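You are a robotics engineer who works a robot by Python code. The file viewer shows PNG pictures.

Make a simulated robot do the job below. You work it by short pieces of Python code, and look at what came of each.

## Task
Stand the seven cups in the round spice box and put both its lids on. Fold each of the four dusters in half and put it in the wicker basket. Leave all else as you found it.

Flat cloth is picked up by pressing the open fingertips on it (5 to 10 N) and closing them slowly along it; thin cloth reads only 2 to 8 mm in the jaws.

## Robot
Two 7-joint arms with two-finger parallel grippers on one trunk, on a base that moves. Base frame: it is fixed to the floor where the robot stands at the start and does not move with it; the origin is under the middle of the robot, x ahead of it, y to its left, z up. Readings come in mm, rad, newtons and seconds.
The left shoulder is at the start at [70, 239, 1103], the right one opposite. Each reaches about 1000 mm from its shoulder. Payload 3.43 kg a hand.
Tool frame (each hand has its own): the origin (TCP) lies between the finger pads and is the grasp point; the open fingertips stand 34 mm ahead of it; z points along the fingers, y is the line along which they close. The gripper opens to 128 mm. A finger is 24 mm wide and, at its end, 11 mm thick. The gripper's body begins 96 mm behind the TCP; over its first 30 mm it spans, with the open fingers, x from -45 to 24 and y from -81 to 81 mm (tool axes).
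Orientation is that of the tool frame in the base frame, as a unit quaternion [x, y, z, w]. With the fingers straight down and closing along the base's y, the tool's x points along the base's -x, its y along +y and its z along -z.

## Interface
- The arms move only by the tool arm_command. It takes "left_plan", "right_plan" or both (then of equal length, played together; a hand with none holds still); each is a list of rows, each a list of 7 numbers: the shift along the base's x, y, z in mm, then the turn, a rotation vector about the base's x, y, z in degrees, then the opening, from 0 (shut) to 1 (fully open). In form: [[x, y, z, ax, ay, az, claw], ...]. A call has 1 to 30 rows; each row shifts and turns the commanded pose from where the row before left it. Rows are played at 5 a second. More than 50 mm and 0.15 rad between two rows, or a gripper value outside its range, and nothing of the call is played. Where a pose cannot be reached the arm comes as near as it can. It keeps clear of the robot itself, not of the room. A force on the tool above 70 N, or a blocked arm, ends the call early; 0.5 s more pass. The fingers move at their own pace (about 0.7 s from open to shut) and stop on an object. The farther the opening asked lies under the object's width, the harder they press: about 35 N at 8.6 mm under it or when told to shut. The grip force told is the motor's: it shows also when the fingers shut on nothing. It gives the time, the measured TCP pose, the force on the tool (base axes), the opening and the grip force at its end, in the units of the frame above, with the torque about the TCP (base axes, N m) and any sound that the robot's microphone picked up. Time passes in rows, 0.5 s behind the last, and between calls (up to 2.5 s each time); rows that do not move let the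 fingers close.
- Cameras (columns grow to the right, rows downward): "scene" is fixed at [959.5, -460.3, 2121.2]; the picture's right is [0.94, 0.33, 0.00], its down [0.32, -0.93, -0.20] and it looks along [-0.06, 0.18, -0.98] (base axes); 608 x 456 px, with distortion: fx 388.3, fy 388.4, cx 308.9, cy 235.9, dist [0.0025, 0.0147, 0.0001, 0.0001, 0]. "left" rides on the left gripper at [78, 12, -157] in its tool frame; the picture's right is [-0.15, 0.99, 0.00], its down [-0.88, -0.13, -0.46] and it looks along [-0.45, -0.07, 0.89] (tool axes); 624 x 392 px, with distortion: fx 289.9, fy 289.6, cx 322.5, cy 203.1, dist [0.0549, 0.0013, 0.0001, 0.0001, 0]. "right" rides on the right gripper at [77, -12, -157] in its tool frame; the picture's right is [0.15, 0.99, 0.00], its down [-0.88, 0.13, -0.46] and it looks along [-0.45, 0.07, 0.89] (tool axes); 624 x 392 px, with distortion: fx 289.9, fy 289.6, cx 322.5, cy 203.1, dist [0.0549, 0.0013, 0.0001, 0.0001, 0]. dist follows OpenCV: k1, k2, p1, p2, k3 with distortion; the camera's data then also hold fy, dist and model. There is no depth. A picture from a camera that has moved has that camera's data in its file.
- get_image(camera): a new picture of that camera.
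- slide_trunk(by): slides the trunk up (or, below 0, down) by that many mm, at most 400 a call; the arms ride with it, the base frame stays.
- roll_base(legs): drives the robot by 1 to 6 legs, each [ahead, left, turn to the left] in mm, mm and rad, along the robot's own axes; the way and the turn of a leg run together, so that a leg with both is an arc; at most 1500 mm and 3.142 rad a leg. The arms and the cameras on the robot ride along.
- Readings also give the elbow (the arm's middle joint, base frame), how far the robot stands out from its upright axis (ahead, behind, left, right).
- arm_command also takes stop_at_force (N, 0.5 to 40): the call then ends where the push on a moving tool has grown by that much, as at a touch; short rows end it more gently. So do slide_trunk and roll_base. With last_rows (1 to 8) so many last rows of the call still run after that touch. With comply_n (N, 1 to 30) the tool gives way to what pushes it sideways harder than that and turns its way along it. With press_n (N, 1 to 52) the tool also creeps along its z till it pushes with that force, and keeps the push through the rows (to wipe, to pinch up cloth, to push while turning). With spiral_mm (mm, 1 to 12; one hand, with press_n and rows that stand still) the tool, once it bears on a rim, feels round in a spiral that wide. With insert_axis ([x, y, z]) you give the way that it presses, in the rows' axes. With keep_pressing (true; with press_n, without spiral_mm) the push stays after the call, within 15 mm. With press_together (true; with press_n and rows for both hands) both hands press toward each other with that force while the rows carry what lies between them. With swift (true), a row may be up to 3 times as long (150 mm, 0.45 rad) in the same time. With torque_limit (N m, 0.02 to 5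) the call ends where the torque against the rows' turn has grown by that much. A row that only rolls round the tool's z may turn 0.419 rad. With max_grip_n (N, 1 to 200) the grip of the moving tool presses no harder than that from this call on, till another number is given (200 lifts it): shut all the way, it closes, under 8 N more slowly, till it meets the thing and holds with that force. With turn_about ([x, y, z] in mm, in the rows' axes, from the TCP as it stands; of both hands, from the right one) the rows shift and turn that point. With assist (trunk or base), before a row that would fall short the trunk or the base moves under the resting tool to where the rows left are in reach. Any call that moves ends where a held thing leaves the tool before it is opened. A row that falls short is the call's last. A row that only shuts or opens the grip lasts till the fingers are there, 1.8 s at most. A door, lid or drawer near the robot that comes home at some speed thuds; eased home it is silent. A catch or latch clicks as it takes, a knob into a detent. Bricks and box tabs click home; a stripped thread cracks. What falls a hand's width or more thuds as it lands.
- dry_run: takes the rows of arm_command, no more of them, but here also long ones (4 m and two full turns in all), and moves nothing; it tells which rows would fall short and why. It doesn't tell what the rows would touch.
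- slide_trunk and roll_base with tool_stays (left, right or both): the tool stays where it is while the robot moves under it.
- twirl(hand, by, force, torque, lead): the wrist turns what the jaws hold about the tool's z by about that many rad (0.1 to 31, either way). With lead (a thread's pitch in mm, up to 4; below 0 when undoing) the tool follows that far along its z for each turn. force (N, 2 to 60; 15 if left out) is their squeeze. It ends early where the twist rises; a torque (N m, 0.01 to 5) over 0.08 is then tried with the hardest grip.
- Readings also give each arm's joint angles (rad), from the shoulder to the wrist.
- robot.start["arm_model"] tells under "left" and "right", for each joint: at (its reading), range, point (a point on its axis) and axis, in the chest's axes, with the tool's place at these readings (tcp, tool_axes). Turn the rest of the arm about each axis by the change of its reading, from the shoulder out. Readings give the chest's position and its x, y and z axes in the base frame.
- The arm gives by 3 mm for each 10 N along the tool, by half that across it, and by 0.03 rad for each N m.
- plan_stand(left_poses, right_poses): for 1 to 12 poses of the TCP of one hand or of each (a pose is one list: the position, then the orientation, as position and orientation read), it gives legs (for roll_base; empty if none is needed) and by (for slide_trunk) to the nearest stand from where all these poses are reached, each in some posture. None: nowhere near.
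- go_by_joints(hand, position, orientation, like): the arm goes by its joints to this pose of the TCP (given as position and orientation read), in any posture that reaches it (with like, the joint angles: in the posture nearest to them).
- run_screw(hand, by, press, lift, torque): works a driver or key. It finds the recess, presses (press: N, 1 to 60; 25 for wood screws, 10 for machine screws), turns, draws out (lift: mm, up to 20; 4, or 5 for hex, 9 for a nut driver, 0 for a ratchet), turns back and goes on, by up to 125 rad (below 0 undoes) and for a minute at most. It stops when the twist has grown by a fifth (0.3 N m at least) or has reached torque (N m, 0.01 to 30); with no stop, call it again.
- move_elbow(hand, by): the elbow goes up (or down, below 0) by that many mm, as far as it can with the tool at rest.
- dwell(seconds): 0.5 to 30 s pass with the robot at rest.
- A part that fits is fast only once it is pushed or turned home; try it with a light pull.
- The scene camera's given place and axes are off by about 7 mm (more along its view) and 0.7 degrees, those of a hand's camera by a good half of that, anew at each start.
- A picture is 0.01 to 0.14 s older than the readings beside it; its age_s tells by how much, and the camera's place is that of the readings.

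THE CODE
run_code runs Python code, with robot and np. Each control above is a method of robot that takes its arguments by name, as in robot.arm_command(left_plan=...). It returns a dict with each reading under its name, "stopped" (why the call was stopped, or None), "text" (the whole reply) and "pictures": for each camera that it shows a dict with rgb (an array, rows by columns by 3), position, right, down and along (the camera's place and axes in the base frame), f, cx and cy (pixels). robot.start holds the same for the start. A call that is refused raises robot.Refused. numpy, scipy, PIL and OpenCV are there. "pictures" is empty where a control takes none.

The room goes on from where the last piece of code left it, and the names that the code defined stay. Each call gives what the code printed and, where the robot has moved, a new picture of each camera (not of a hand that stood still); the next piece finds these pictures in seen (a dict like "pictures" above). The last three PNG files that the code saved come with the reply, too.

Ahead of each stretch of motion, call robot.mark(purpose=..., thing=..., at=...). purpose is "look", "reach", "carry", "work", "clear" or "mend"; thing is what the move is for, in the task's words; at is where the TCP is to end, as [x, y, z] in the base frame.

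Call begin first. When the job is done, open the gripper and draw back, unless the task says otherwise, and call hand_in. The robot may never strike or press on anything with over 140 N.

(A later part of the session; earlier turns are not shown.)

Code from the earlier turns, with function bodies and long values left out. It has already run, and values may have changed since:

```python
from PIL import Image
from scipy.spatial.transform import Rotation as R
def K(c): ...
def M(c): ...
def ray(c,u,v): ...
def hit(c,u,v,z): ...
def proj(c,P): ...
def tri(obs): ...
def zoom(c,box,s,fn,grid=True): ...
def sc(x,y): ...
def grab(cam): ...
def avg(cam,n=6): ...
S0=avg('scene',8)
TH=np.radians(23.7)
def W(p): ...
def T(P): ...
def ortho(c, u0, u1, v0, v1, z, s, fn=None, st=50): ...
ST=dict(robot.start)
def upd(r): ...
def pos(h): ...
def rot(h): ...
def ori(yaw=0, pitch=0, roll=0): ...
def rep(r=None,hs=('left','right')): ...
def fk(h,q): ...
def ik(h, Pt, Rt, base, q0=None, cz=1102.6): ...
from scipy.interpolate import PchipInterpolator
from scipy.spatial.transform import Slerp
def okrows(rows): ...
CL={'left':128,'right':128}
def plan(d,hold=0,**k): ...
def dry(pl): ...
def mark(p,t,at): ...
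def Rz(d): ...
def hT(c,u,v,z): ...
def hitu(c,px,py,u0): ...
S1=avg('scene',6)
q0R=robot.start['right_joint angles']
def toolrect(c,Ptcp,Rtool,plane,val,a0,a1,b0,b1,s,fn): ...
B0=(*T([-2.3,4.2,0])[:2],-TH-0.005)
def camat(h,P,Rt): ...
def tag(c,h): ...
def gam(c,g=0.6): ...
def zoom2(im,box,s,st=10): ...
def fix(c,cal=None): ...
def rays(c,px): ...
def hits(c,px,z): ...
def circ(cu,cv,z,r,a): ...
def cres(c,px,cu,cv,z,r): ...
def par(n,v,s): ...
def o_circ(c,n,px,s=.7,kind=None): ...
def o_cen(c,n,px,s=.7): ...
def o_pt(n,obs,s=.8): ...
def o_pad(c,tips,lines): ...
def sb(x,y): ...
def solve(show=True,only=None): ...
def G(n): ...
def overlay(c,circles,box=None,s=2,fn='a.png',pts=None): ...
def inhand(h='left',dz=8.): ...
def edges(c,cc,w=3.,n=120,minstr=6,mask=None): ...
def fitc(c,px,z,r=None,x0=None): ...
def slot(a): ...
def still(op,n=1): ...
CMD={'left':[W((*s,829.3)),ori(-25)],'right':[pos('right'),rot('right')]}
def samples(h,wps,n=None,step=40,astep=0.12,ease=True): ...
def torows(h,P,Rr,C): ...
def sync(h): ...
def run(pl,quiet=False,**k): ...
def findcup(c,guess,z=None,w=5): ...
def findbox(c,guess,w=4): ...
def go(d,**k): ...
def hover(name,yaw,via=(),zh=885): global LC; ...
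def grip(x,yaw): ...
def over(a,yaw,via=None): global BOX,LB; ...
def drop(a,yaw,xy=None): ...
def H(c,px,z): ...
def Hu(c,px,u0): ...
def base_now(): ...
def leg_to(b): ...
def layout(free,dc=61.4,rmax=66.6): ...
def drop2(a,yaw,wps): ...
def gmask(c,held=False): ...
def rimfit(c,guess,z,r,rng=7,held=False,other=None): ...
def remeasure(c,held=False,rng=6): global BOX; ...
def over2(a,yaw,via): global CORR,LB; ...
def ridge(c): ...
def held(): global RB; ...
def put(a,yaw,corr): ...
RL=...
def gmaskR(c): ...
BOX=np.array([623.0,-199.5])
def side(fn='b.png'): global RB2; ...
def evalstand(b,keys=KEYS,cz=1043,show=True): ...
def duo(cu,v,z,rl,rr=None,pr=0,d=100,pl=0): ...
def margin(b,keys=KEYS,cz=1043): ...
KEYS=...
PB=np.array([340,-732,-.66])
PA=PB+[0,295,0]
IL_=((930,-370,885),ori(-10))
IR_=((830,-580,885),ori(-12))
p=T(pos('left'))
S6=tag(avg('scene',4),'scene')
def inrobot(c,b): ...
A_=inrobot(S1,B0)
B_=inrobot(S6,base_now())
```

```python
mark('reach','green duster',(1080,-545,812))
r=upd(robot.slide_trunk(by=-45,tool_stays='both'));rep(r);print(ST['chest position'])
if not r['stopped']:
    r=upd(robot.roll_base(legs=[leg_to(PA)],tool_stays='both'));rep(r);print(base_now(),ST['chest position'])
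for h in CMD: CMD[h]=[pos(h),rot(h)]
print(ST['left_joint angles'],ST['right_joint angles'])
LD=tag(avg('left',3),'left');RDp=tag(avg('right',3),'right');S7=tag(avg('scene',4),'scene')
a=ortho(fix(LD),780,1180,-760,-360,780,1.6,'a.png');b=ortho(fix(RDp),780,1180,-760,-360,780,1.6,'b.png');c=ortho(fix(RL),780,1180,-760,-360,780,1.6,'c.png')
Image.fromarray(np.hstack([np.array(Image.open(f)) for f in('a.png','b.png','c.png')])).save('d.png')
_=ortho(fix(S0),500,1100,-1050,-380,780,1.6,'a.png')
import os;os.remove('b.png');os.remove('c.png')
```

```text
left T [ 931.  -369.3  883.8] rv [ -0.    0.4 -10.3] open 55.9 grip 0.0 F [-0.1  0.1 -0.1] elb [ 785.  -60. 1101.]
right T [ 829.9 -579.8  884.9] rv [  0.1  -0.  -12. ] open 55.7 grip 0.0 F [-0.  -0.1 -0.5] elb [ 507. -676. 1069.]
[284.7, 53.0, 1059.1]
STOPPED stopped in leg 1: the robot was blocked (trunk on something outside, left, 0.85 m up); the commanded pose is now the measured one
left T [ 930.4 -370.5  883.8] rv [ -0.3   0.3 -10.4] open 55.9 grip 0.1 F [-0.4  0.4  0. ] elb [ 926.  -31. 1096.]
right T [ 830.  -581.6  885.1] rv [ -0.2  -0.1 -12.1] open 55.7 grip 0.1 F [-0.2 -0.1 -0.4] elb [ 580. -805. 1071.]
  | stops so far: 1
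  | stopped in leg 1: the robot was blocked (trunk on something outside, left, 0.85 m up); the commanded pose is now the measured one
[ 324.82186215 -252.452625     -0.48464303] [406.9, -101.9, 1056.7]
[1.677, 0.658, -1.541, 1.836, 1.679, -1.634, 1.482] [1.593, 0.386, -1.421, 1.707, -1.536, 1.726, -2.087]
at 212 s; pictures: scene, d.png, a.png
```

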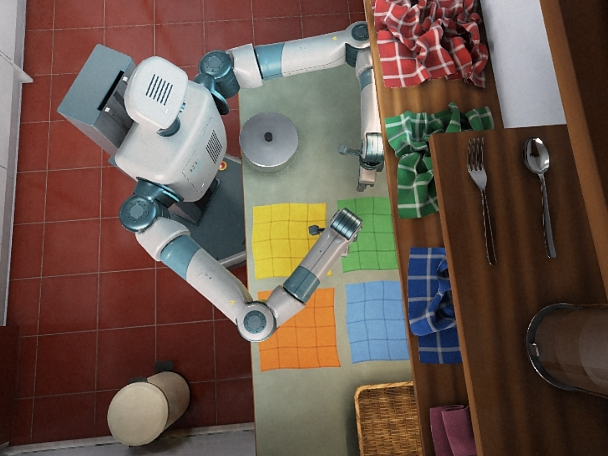

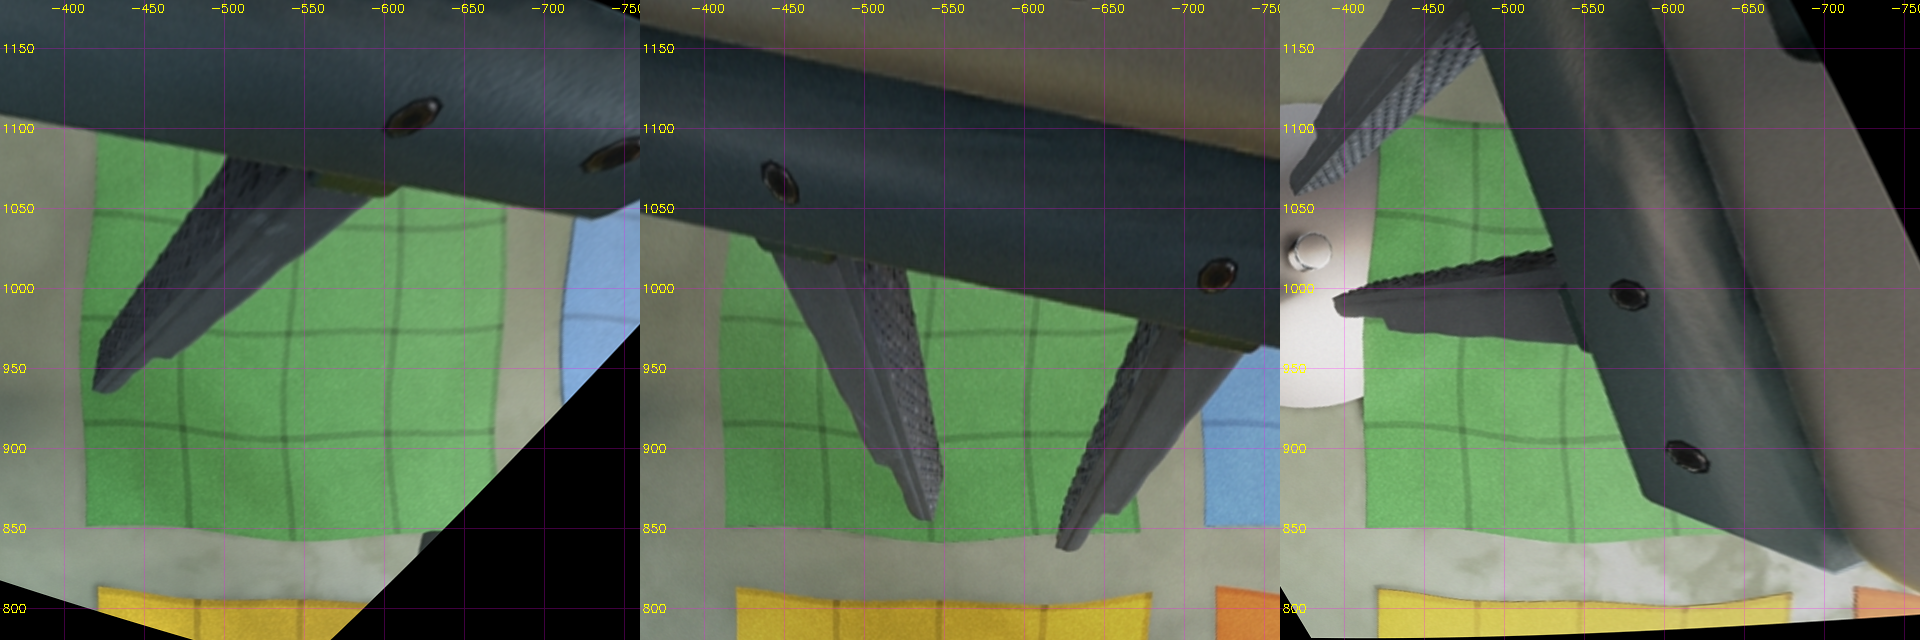

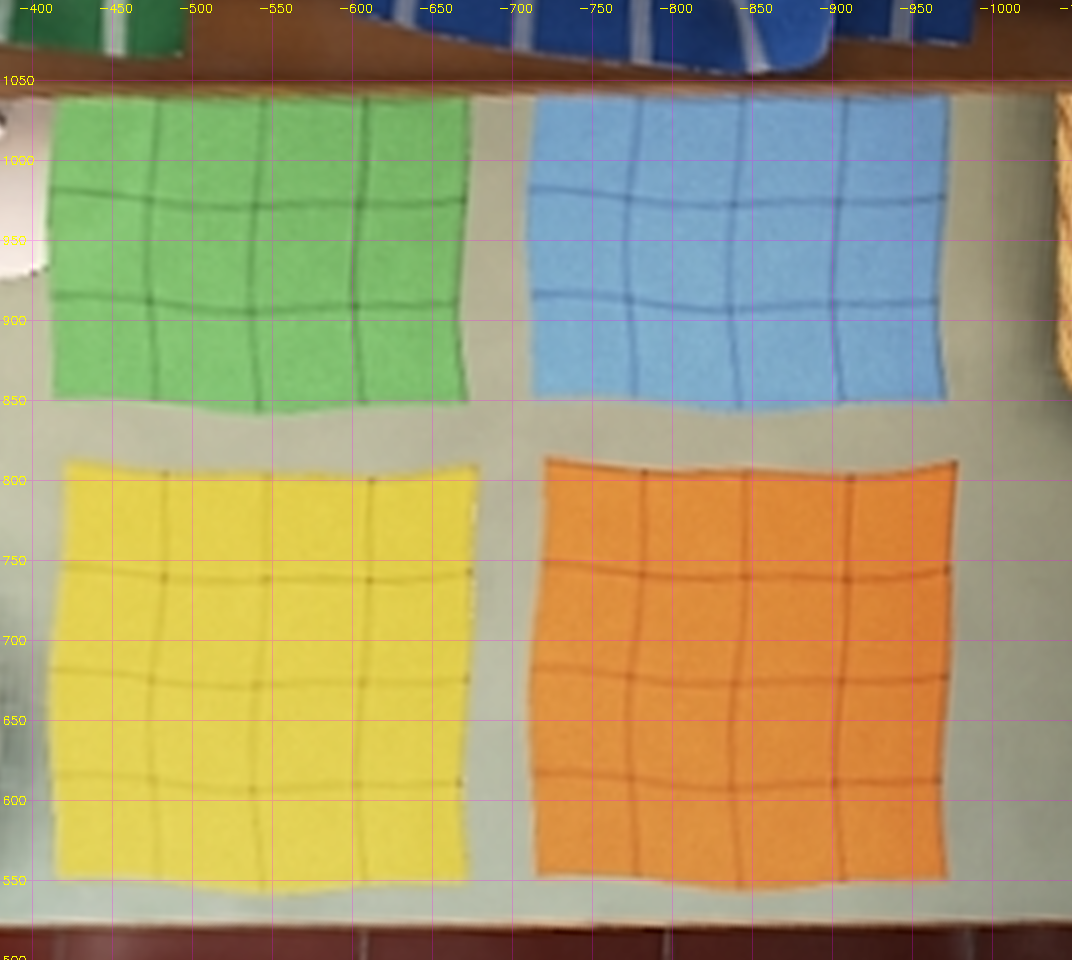

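```python
Image.fromarray(np.hstack([overlay(S6,[(*BOX,853.7,101.2)],(225,100,315,190),8,None),overlay(S7,[(*BOX,853.7,101.2)],(225,100,315,190),8,None)])).save('a.png')
for c_ in (S6,S7):
    e=edges(c_,(*BOX,853,103),w=3,n=120);print(fitc(c_,e,853))
KEYS={'orange':duo(675,-842,812,0),'or_hang':duo(740,-900,935,-35,-5,15),'blue':duo(975,-842,812,0),'bl_hang':duo(985,-900,945,-42,-8,18,pl=3),'rim':duo(990,-1060,945,-42,-25,14,pl=6),'in':duo(990,-1210,945,-42,-40,8,pl=8),'touch':duo(990,-1220,905,-42,-40,4,pl=8),'end':duo(990,-1110,840,-24,-22,0,pl=4)}
for b in [(u_,v_,a_) for u_,v_ in [(308,-715),(308,-735),(308,-755)] for a_ in (-.56,-.61,-.66)]: print(b,margin(b,KEYS,1057))
```

```text
(array([ 625.11191515, -196.07145319,  102.67203405]), np.float64(0.843071560720432))
(array([ 625.70142111, -198.13428422,  102.69844201]), np.float64(1.1630239801590108))
(308, -715, -0.56) [(-0.17, 'l', 'touch', 4), (-0.03, 'l', 'in', 4), (0.13, 'r', 'orange', 4)]
(308, -715, -0.61) [(0.1, 'l', 'touch', 4), (0.16, 'r', 'orange', 4), (0.16, 'l', 'in', 4)]
(308, -715, -0.66) [(0.11, 'r', 'blue', 2), (0.17, 'r', 'or_hang', 'wall'), (0.19, 'r', 'orange', 4)]
(308, -735, -0.56) [(0.11, 'l', 'touch', 4), (0.14, 'r', 'in', 'wall'), (0.15, 'r', 'orange', 4)]
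(308, -735, -0.61) [(0.14, 'r', 'blue', 2), (0.17, 'r', 'or_hang', 'wall'), (0.18, 'r', 'orange', 4)]
(308, -735, -0.66) [(0.07, 'r', 'blue', 2), (0.17, 'r', 'or_hang', 'wall'), (0.18, 'l', 'orange', 4)]
(308, -755, -0.56) [(0.07, 'r', 'in', 'wall'), (0.1, 'r', 'touch', 'wall'), (0.16, 'r', 'or_hang', 'wall')]
(308, -755, -0.61) [(0.1, 'r', 'blue', 2), (0.13, 'r', 'in', 'wall'), (0.16, 'r', 'or_hang', 'wall')]
(308, -755, -0.66) [(0.01, 'r', 'blue', 2), (0.14, 'l', 'orange', 4), (0.17, 'r', 'or_hang', 'wall')]
at 212 s; pictures: a.png
```

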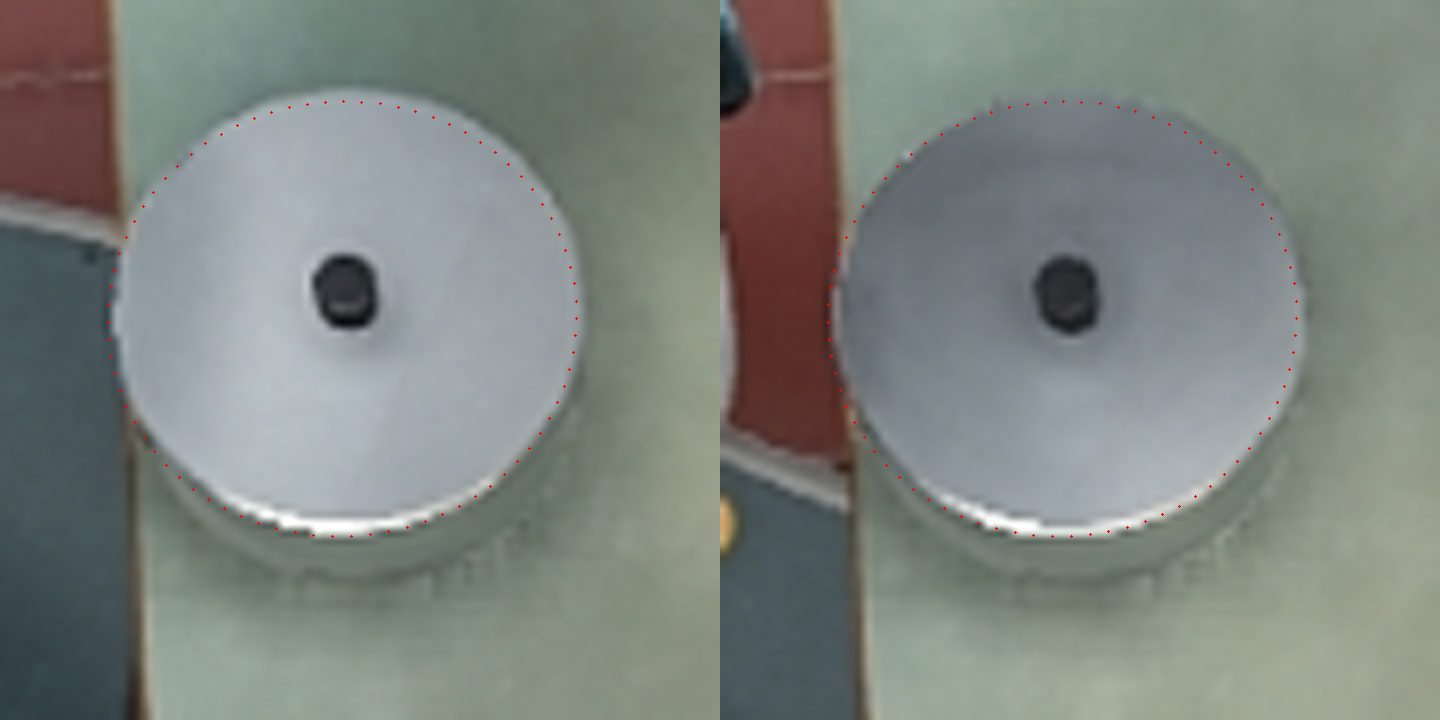

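```python
PB=np.array([305,-737,-.61]);PA=np.array([300,-440,-.61])
mark('mend','green duster',(1080,-545,812))
r=upd(robot.roll_base(legs=[leg_to(PA)],tool_stays='both'));rep(r);print(base_now(),ST['chest position'])
for h in CMD: CMD[h]=[pos(h),rot(h)]
if not r['stopped']:
    mark('reach','green duster',(1075,-546,812))
    r=go({'left':[((1020,-420,872),ori(-5),56),((1074,-546,850),ori(0),56)],'right':[((870,-540,850),ori(0),56)]},step=32)
    LD=tag(avg('left',3),'left');RDp=tag(avg('right',3),'right')
    ortho(fix(LD),780,1180,-760,-360,780,1.8,'a.png');ortho(fix(RDp),780,1180,-760,-360,780,1.8,'b.png')
    Image.fromarray(np.hstack([np.array(Image.open(f)) for f in('a.png','b.png')])).save('d.png');os.remove('a.png');os.remove('b.png')
```

```text
left T [ 933.1 -367.9  883.1] rv [ -0.4   0.5 -10.5] open 55.9 grip 0.1 F [-0.7  0.2 -0.4] elb [ 852.  -41. 1076.]
right T [ 833.2 -579.3  884.5] rv [ -0.1  -0.1 -12.1] open 55.7 grip 0.0 F [-0.1 -0.2 -0.3] elb [ 622. -844. 1079.]
  | stops so far: 1
[ 307.53611433 -442.09893507   -0.60264303] [461.7, -280.1, 1056.4]
left T [1072.8 -547.1  850.5] rv [-0.2  0.2 -0.2] open 55.9 grip 0.0 F [-0.5  0.2  0. ] elb [ 926. -239. 1070.]
right T [ 869.  -542.1  850.6] rv [0.1 0.1 0.1] open 55.7 grip 0.1 F [ 0.3 -0.3 -0.1] elb [ 641. -795. 1061.]
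  | left joints allow a turn about the tool's z of: [4.189, -1.745]
  | right joints allow a turn about the tool's z of: [5.236, -0.698]
  | stops so far: 1
at 219 s; pictures: scene, right, left, d.png
```

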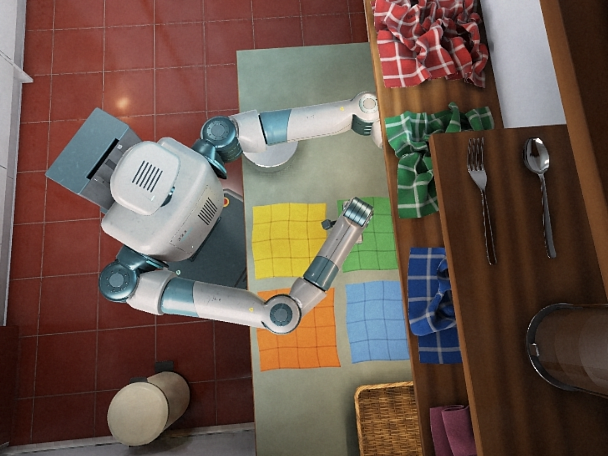

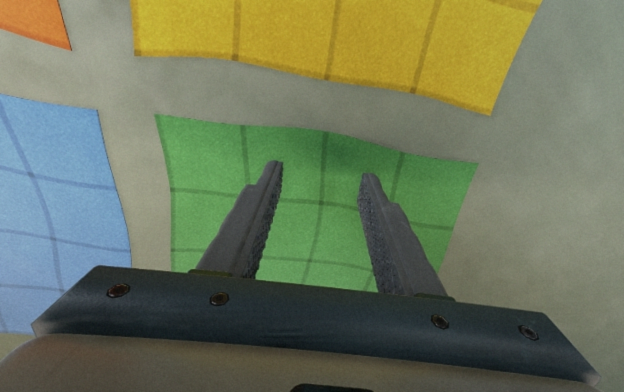

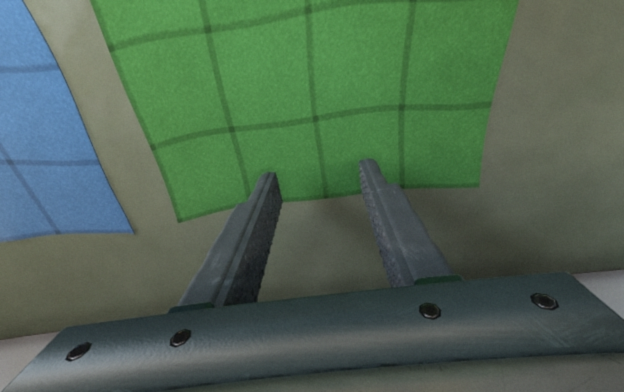

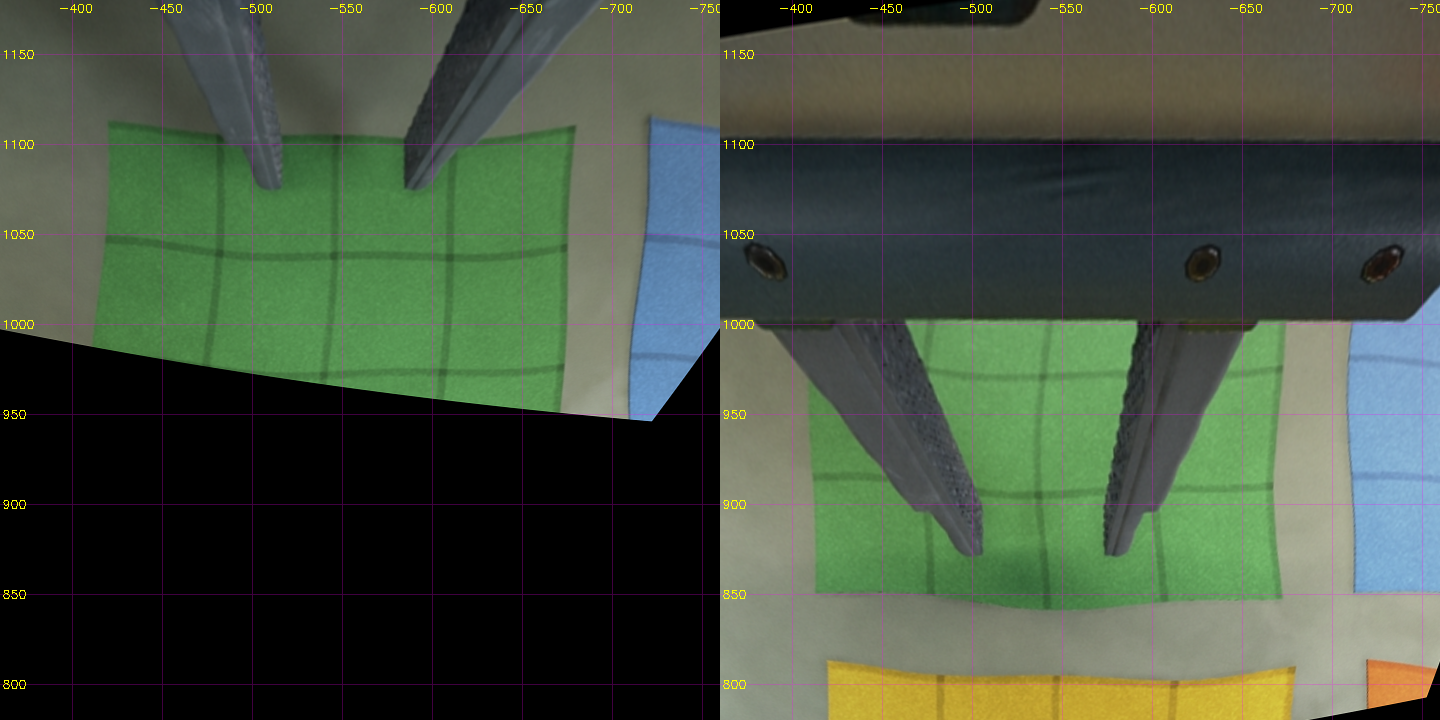

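```python
def syncall():
    for h in CMD: CMD[h]=[pos(h),rot(h)]
def pinch(pr,pl_,op=56):
    syncall()
    go({'left':[((*pl_,817),ori(0),op)],'right':[((*pr,817),ori(0),op)]},step=12,quiet=True)
    rows=still(op,4)+[[0,0,0,0,0,0,float(o/128)] for o in np.linspace(op,0,10)[1:]]+still(0,2)
    return run({'left_plan':rows,'right_plan':rows},press_n=7,max_grip_n=30)
mark('work','green duster',(1073,-546,813))
r=pinch((873,-539.5),(1073,-546))
LD=tag(avg('left',3),'left');RDp=tag(avg('right',3),'right')
Image.fromarray(np.hstack([zoom2(gam(LD,.8),(140,0,500,300),2,50),zoom2(gam(RDp,.8),(140,0,500,300),2,50)])).save('a.png')
```

```text
left T [1073.3 -546.9  815. ] rv [ 0.1 -0.2 -0. ] open 1.9 grip 35.2 F [-1.   0.1  6.7] elb [ 927. -240. 1051.]
right T [ 873.  -539.5  815.2] rv [ 0.2 -0.4 -0. ] open 1.9 grip 35.1 F [ 1.3 -0.9  7.1] elb [ 641. -790. 1041.]
  | left joints allow a turn about the tool's z of: [4.189, -1.745]
  | right joints allow a turn about the tool's z of: [5.236, -0.698]
  | stops so far: 1
at 225 s; pictures: scene, right, left, a.png
```

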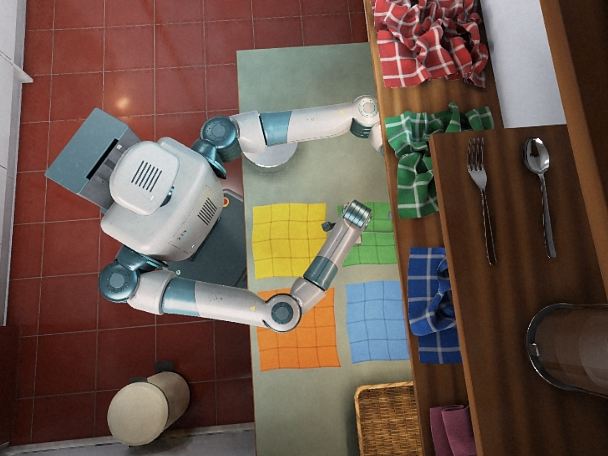

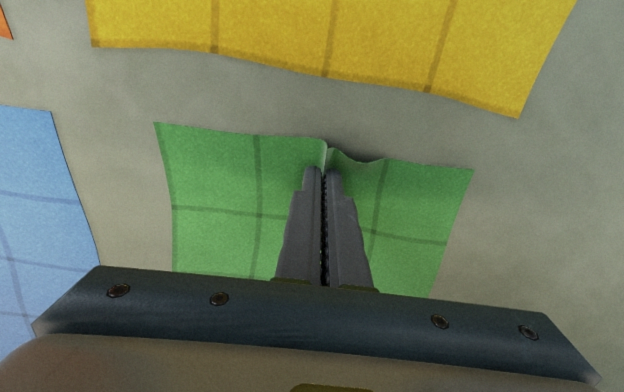

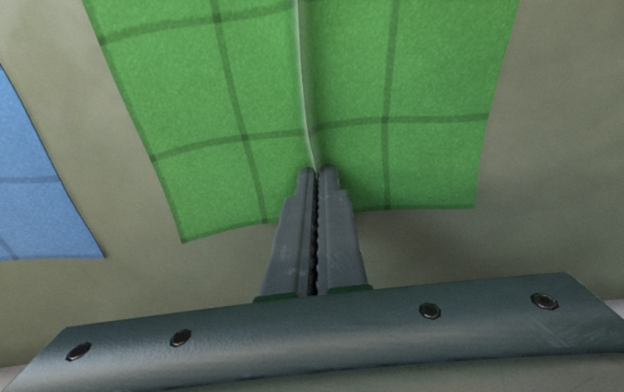

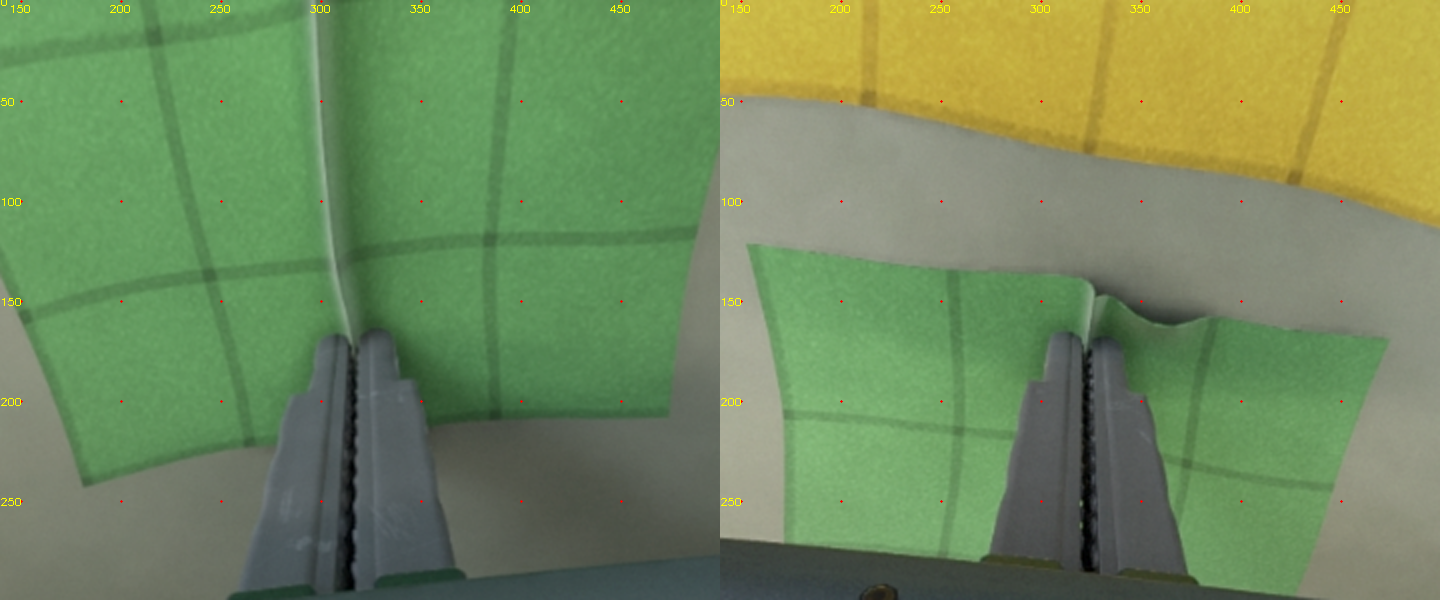

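```python
print(H(RDp,[(153,121),(474,169),(255,134),(385,157)],781),H(LD,[(181,243),(474,207),(264,222),(387,208)],781))
syncall();mark('work','green duster',(1073,-546,885))
pl_=T(pos('left'));pr_=T(pos('right'))
r=go({'left':[((pl_[0],pl_[1],880),ori(0),0)],'right':[((pr_[0],pr_[1],880),ori(0),0)]},step=12)
def both(fn='a.png'):
    global LD,RDp
    LD=tag(avg('left',3),'left');RDp=tag(avg('right',3),'right')
    Image.fromarray(np.vstack([zoom2(gam(LD,.8),(0,0,624,310),2,50),zoom2(gam(RDp,.8),(0,0,624,310),2,50)])).save(fn)
both()
```

```text
[[ 846.9 -651.9  781. ]
 [ 849.6 -433.7  781. ]
 [ 845.6 -587.4  781. ]
 [ 849.2 -497.5  781. ]] [[1109.9 -659.5  781. ]
 [1110.5 -439.4  781. ]
 [1100.9 -592.8  781. ]
 [1102.3 -501.2  781. ]]
left T [1073.  -546.3  875.9] rv [ 0.2 -0.2 -0. ] open 1.9 grip 34.7 F [-0.5  0.2 -0.3] elb [ 925. -241. 1081.]
right T [ 873.  -539.2  876.9] rv [-0.2  0.3 -0. ] open 1.9 grip 35.1 F [-0.4 -0.4 -0.6] elb [ 642. -786. 1081.]
  | left joints allow a turn about the tool's z of: [4.189, -1.745]
  | right joints allow a turn about the tool's z of: [5.236, -0.698]
  | stops so far: 1
at 228 s; pictures: scene, right, left, a.png
```

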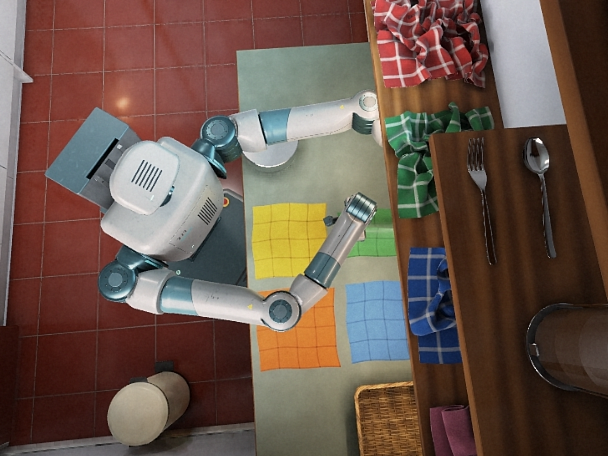

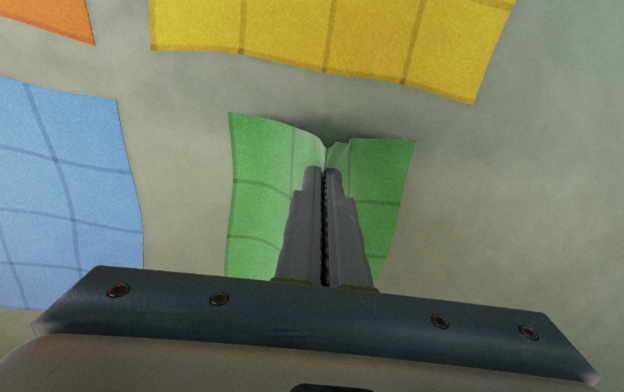

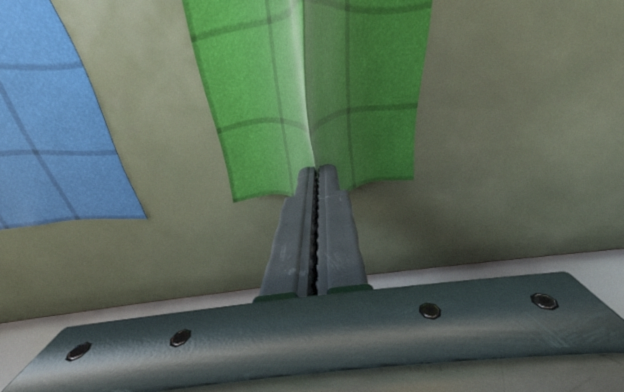

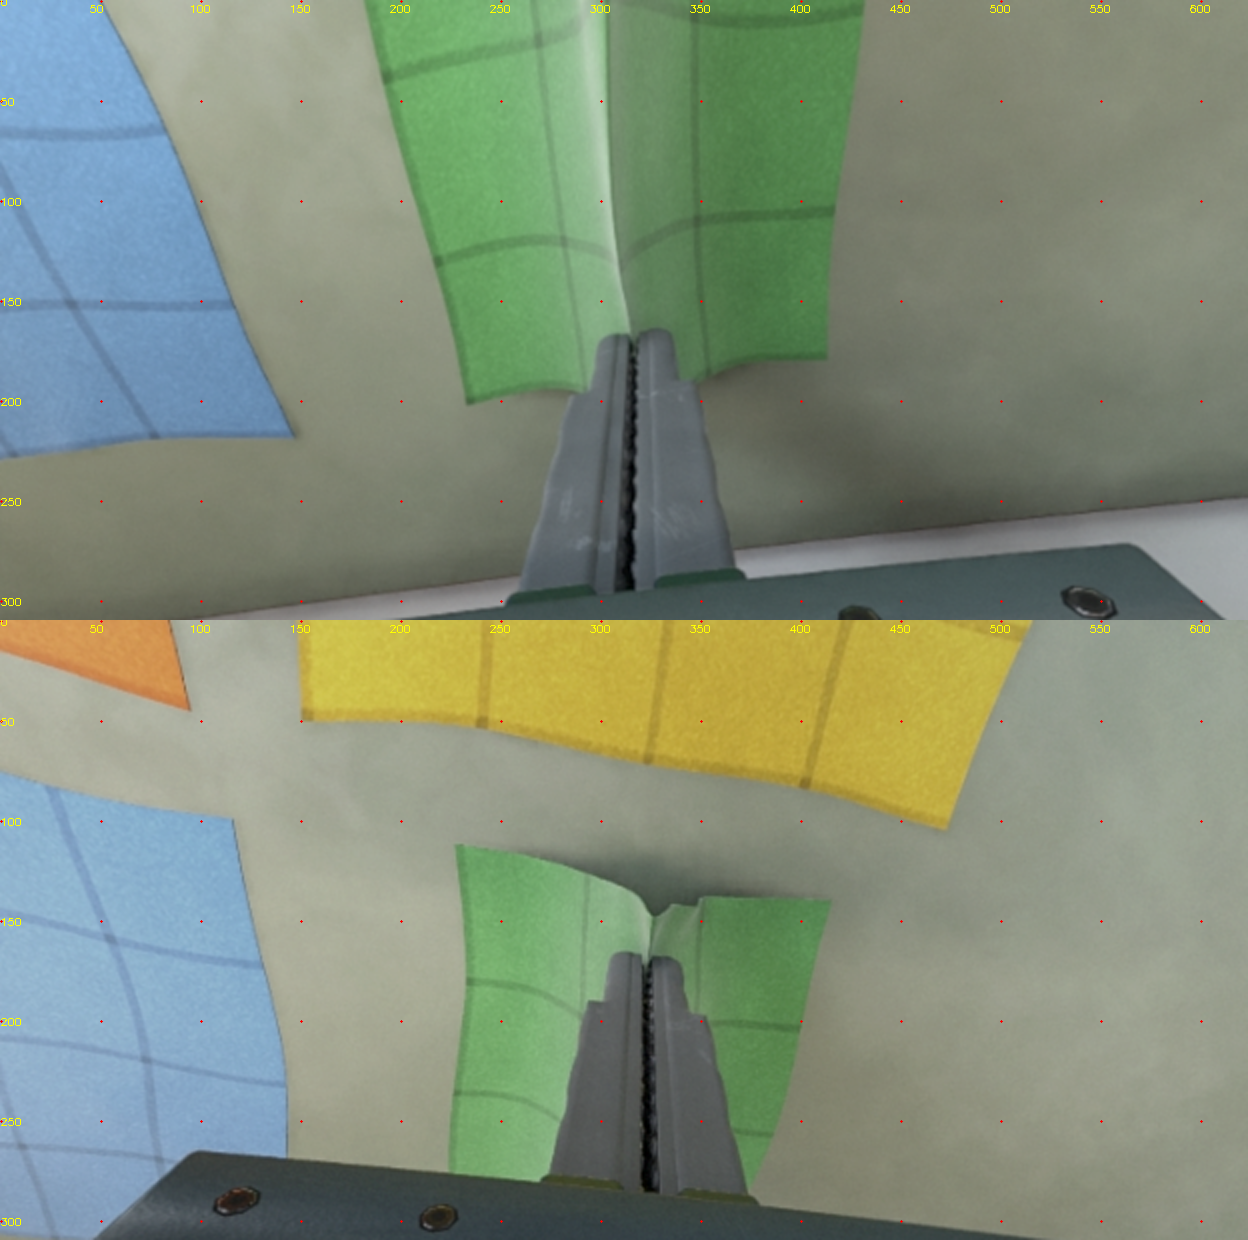

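```python
def tipw(P,o): return (np.array(P,float)-34*T(o.apply([0,0,1.])),o)
def tduo(cu,v,z,rl,rr,pr,pl=0,d=99.5,dv=0,op=0):
    return {'right':(*tipw((cu-d,v+dv,z),ori(0,pr,rr)),op),'left':(*tipw((cu+d,v-dv,z),ori(0,pl,rl)),op)}
def seq(*ds): return {h:[d[h] for d in ds] for h in('left','right')}
def plan2(d,step=35,astep=.11,hold=0):
    # both hands on one time base, so that they keep their distance
    hs=list(d);Ps={h:[T(CMD[h][0])]+[np.array(w[0],float) for w in d[h]] for h in hs};Rs={h:[CMD[h][1]]+[w[1] for w in d[h]] for h in hs};Cs={h:[CL[h]]+[w[2] for w in d[h]] for h in hs}
    m=len(d[hs[0]]);seg=[max(max(np.linalg.norm(Ps[h][i+1]-Ps[h][i])/step,(Rs[h][i+1]*Rs[h][i].inv()).magnitude()/astep,1e-3) for h in hs) for i in range(m)]
    s=np.r_[0,np.cumsum(seg)];n=int(np.ceil(s[-1]))+2
    while True:
        w=np.ones(n)
        if n>=4: w[0]=.45;w[1]=.85;w[-1]=.3;w[-2]=.7
        t=np.minimum(np.cumsum(w)/w.sum()*s[-1],s[-1])
        out={h:torows(h,PchipInterpolator(s,np.array(Ps[h]))(t),Slerp(s,R.concatenate(Rs[h]))(t),np.interp(t,s,Cs[h])) for h in hs}
        if all(okrows(r) for r in out.values()): break
        n+=1
    return {h+'_plan':r+[[0,0,0,0,0,0,r[-1][6]]]*hold for h,r in out.items()}
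def go2(d,sync_=True,**k):
    if sync_: syncall()
    ex={a:k.pop(a) for a in list(k) if a in('stop_at_force','max_grip_n','quiet')}
    pl=plan2(d,**k);t=robot.dry_run(**pl)['text']
    if 'every row is in reach' not in t: raise RuntimeError(t)
    r=run(pl,**ex)
    if r['stopped']: raise RuntimeError(r['stopped'])
    return r
mark('work','green duster',(1073,-570,950))
r=go2(seq(tduo(973,-546,866,-15,-2,4,dv=3.4),tduo(975,-556,896,-31,-5,9,dv=3),tduo(980,-590,925,-43,-8,14,pl=2,dv=2)),step=25)
print(ST['left_joint angles'],ST['right_joint angles']);both()
```

```text
left T [1078.8 -568.8  950.2] rv [-43.   -1.4   0.8] open 1.9 grip 35.1 F [-0.2  2.5  0.3] elb [ 897. -125. 1047.]
right T [ 872.6 -584.2  957.4] rv [ -7.9 -14.    1. ] open 1.9 grip 34.8 F [ 0.2  0.  -0.9] elb [ 620. -829. 1145.]
  | left joints allow a turn about the tool's z of: [4.014, -1.92]
  | right joints allow a turn about the tool's z of: [5.236, -0.873]
  | stops so far: 1
[1.489, 1.056, -1.258, 1.593, 1.831, -1.119, 1.114] [1.773, -0.159, -1.445, 1.487, -1.665, 1.672, -2.124]
at 230 s; pictures: scene, right, left, a.png
```

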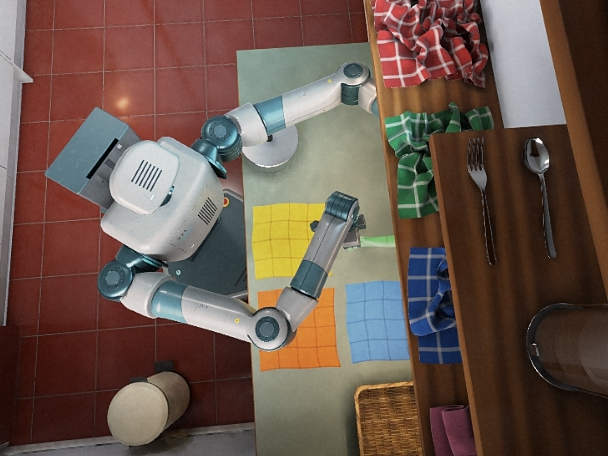

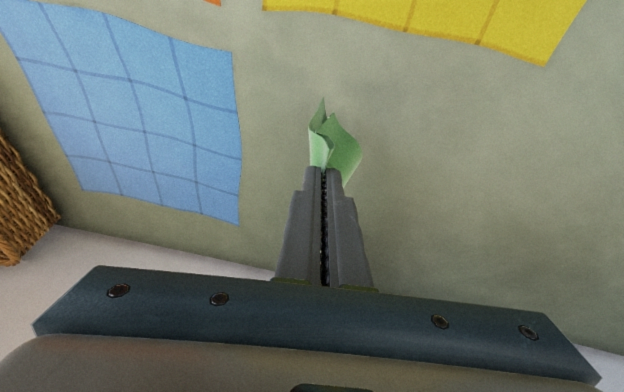

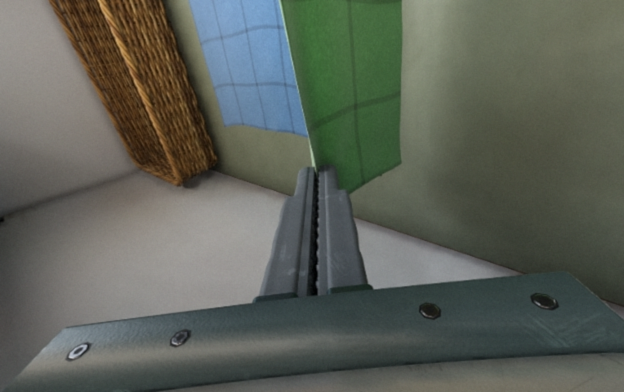

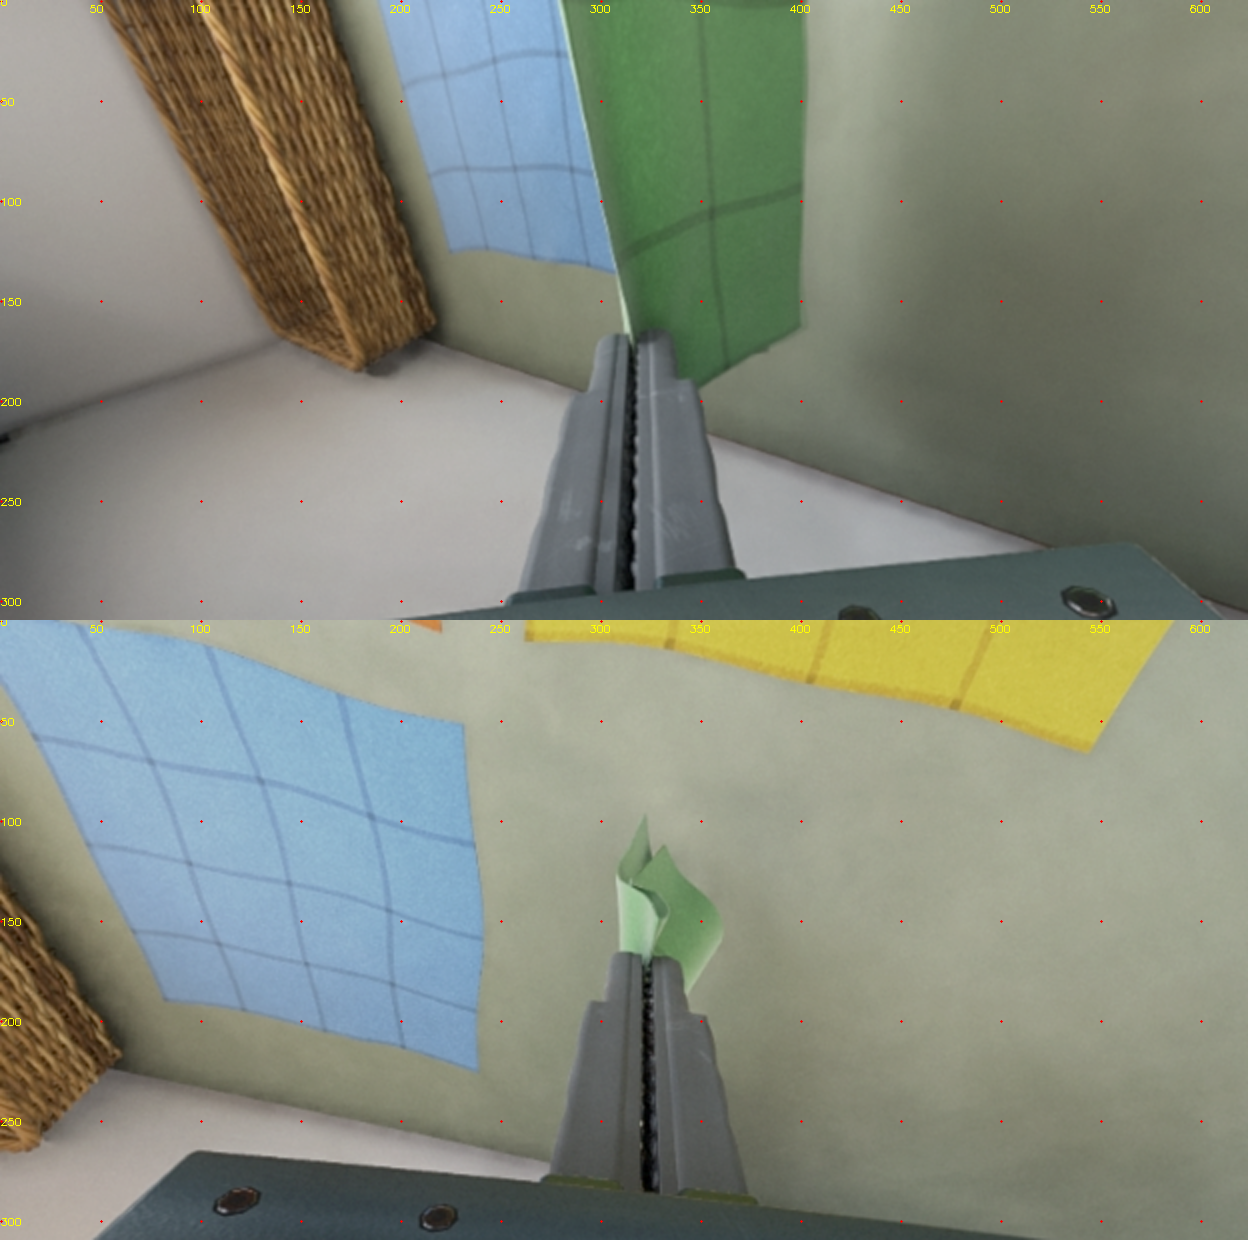

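```python
LK0=LD
mark('carry','green duster',(1078,-864,950))
r=upd(robot.roll_base(legs=[leg_to(PB)]));rep(r);print(base_now());syncall();both();LK1=LD;RK1=RDp;SK=tag(avg('scene',4),'scene')
Image.fromarray(np.hstack([zoom2(gam(LK0,.8),(40,0,240,210),4,20),zoom2(gam(LK1,.8),(60,0,300,210),4,20)])).save('b.png')
```

```text
left T [1072.6 -868.6  950.1] rv [-43.   -1.3   0.4] open 1.9 grip 35.2 F [-0.5  2.3  0.2] elb [ 896. -424. 1047.]
right T [ 866.5 -881.7  958. ] rv [ -8.  -13.8   0.6] open 1.9 grip 35.3 F [ 0.2  0.  -0.2] elb [  612. -1124.  1145.]
  | stops so far: 1
[ 3.03875935e+02 -7.35797510e+02 -6.14643033e-01]
at 235 s; pictures: scene, right, left, a.png, b.png
```

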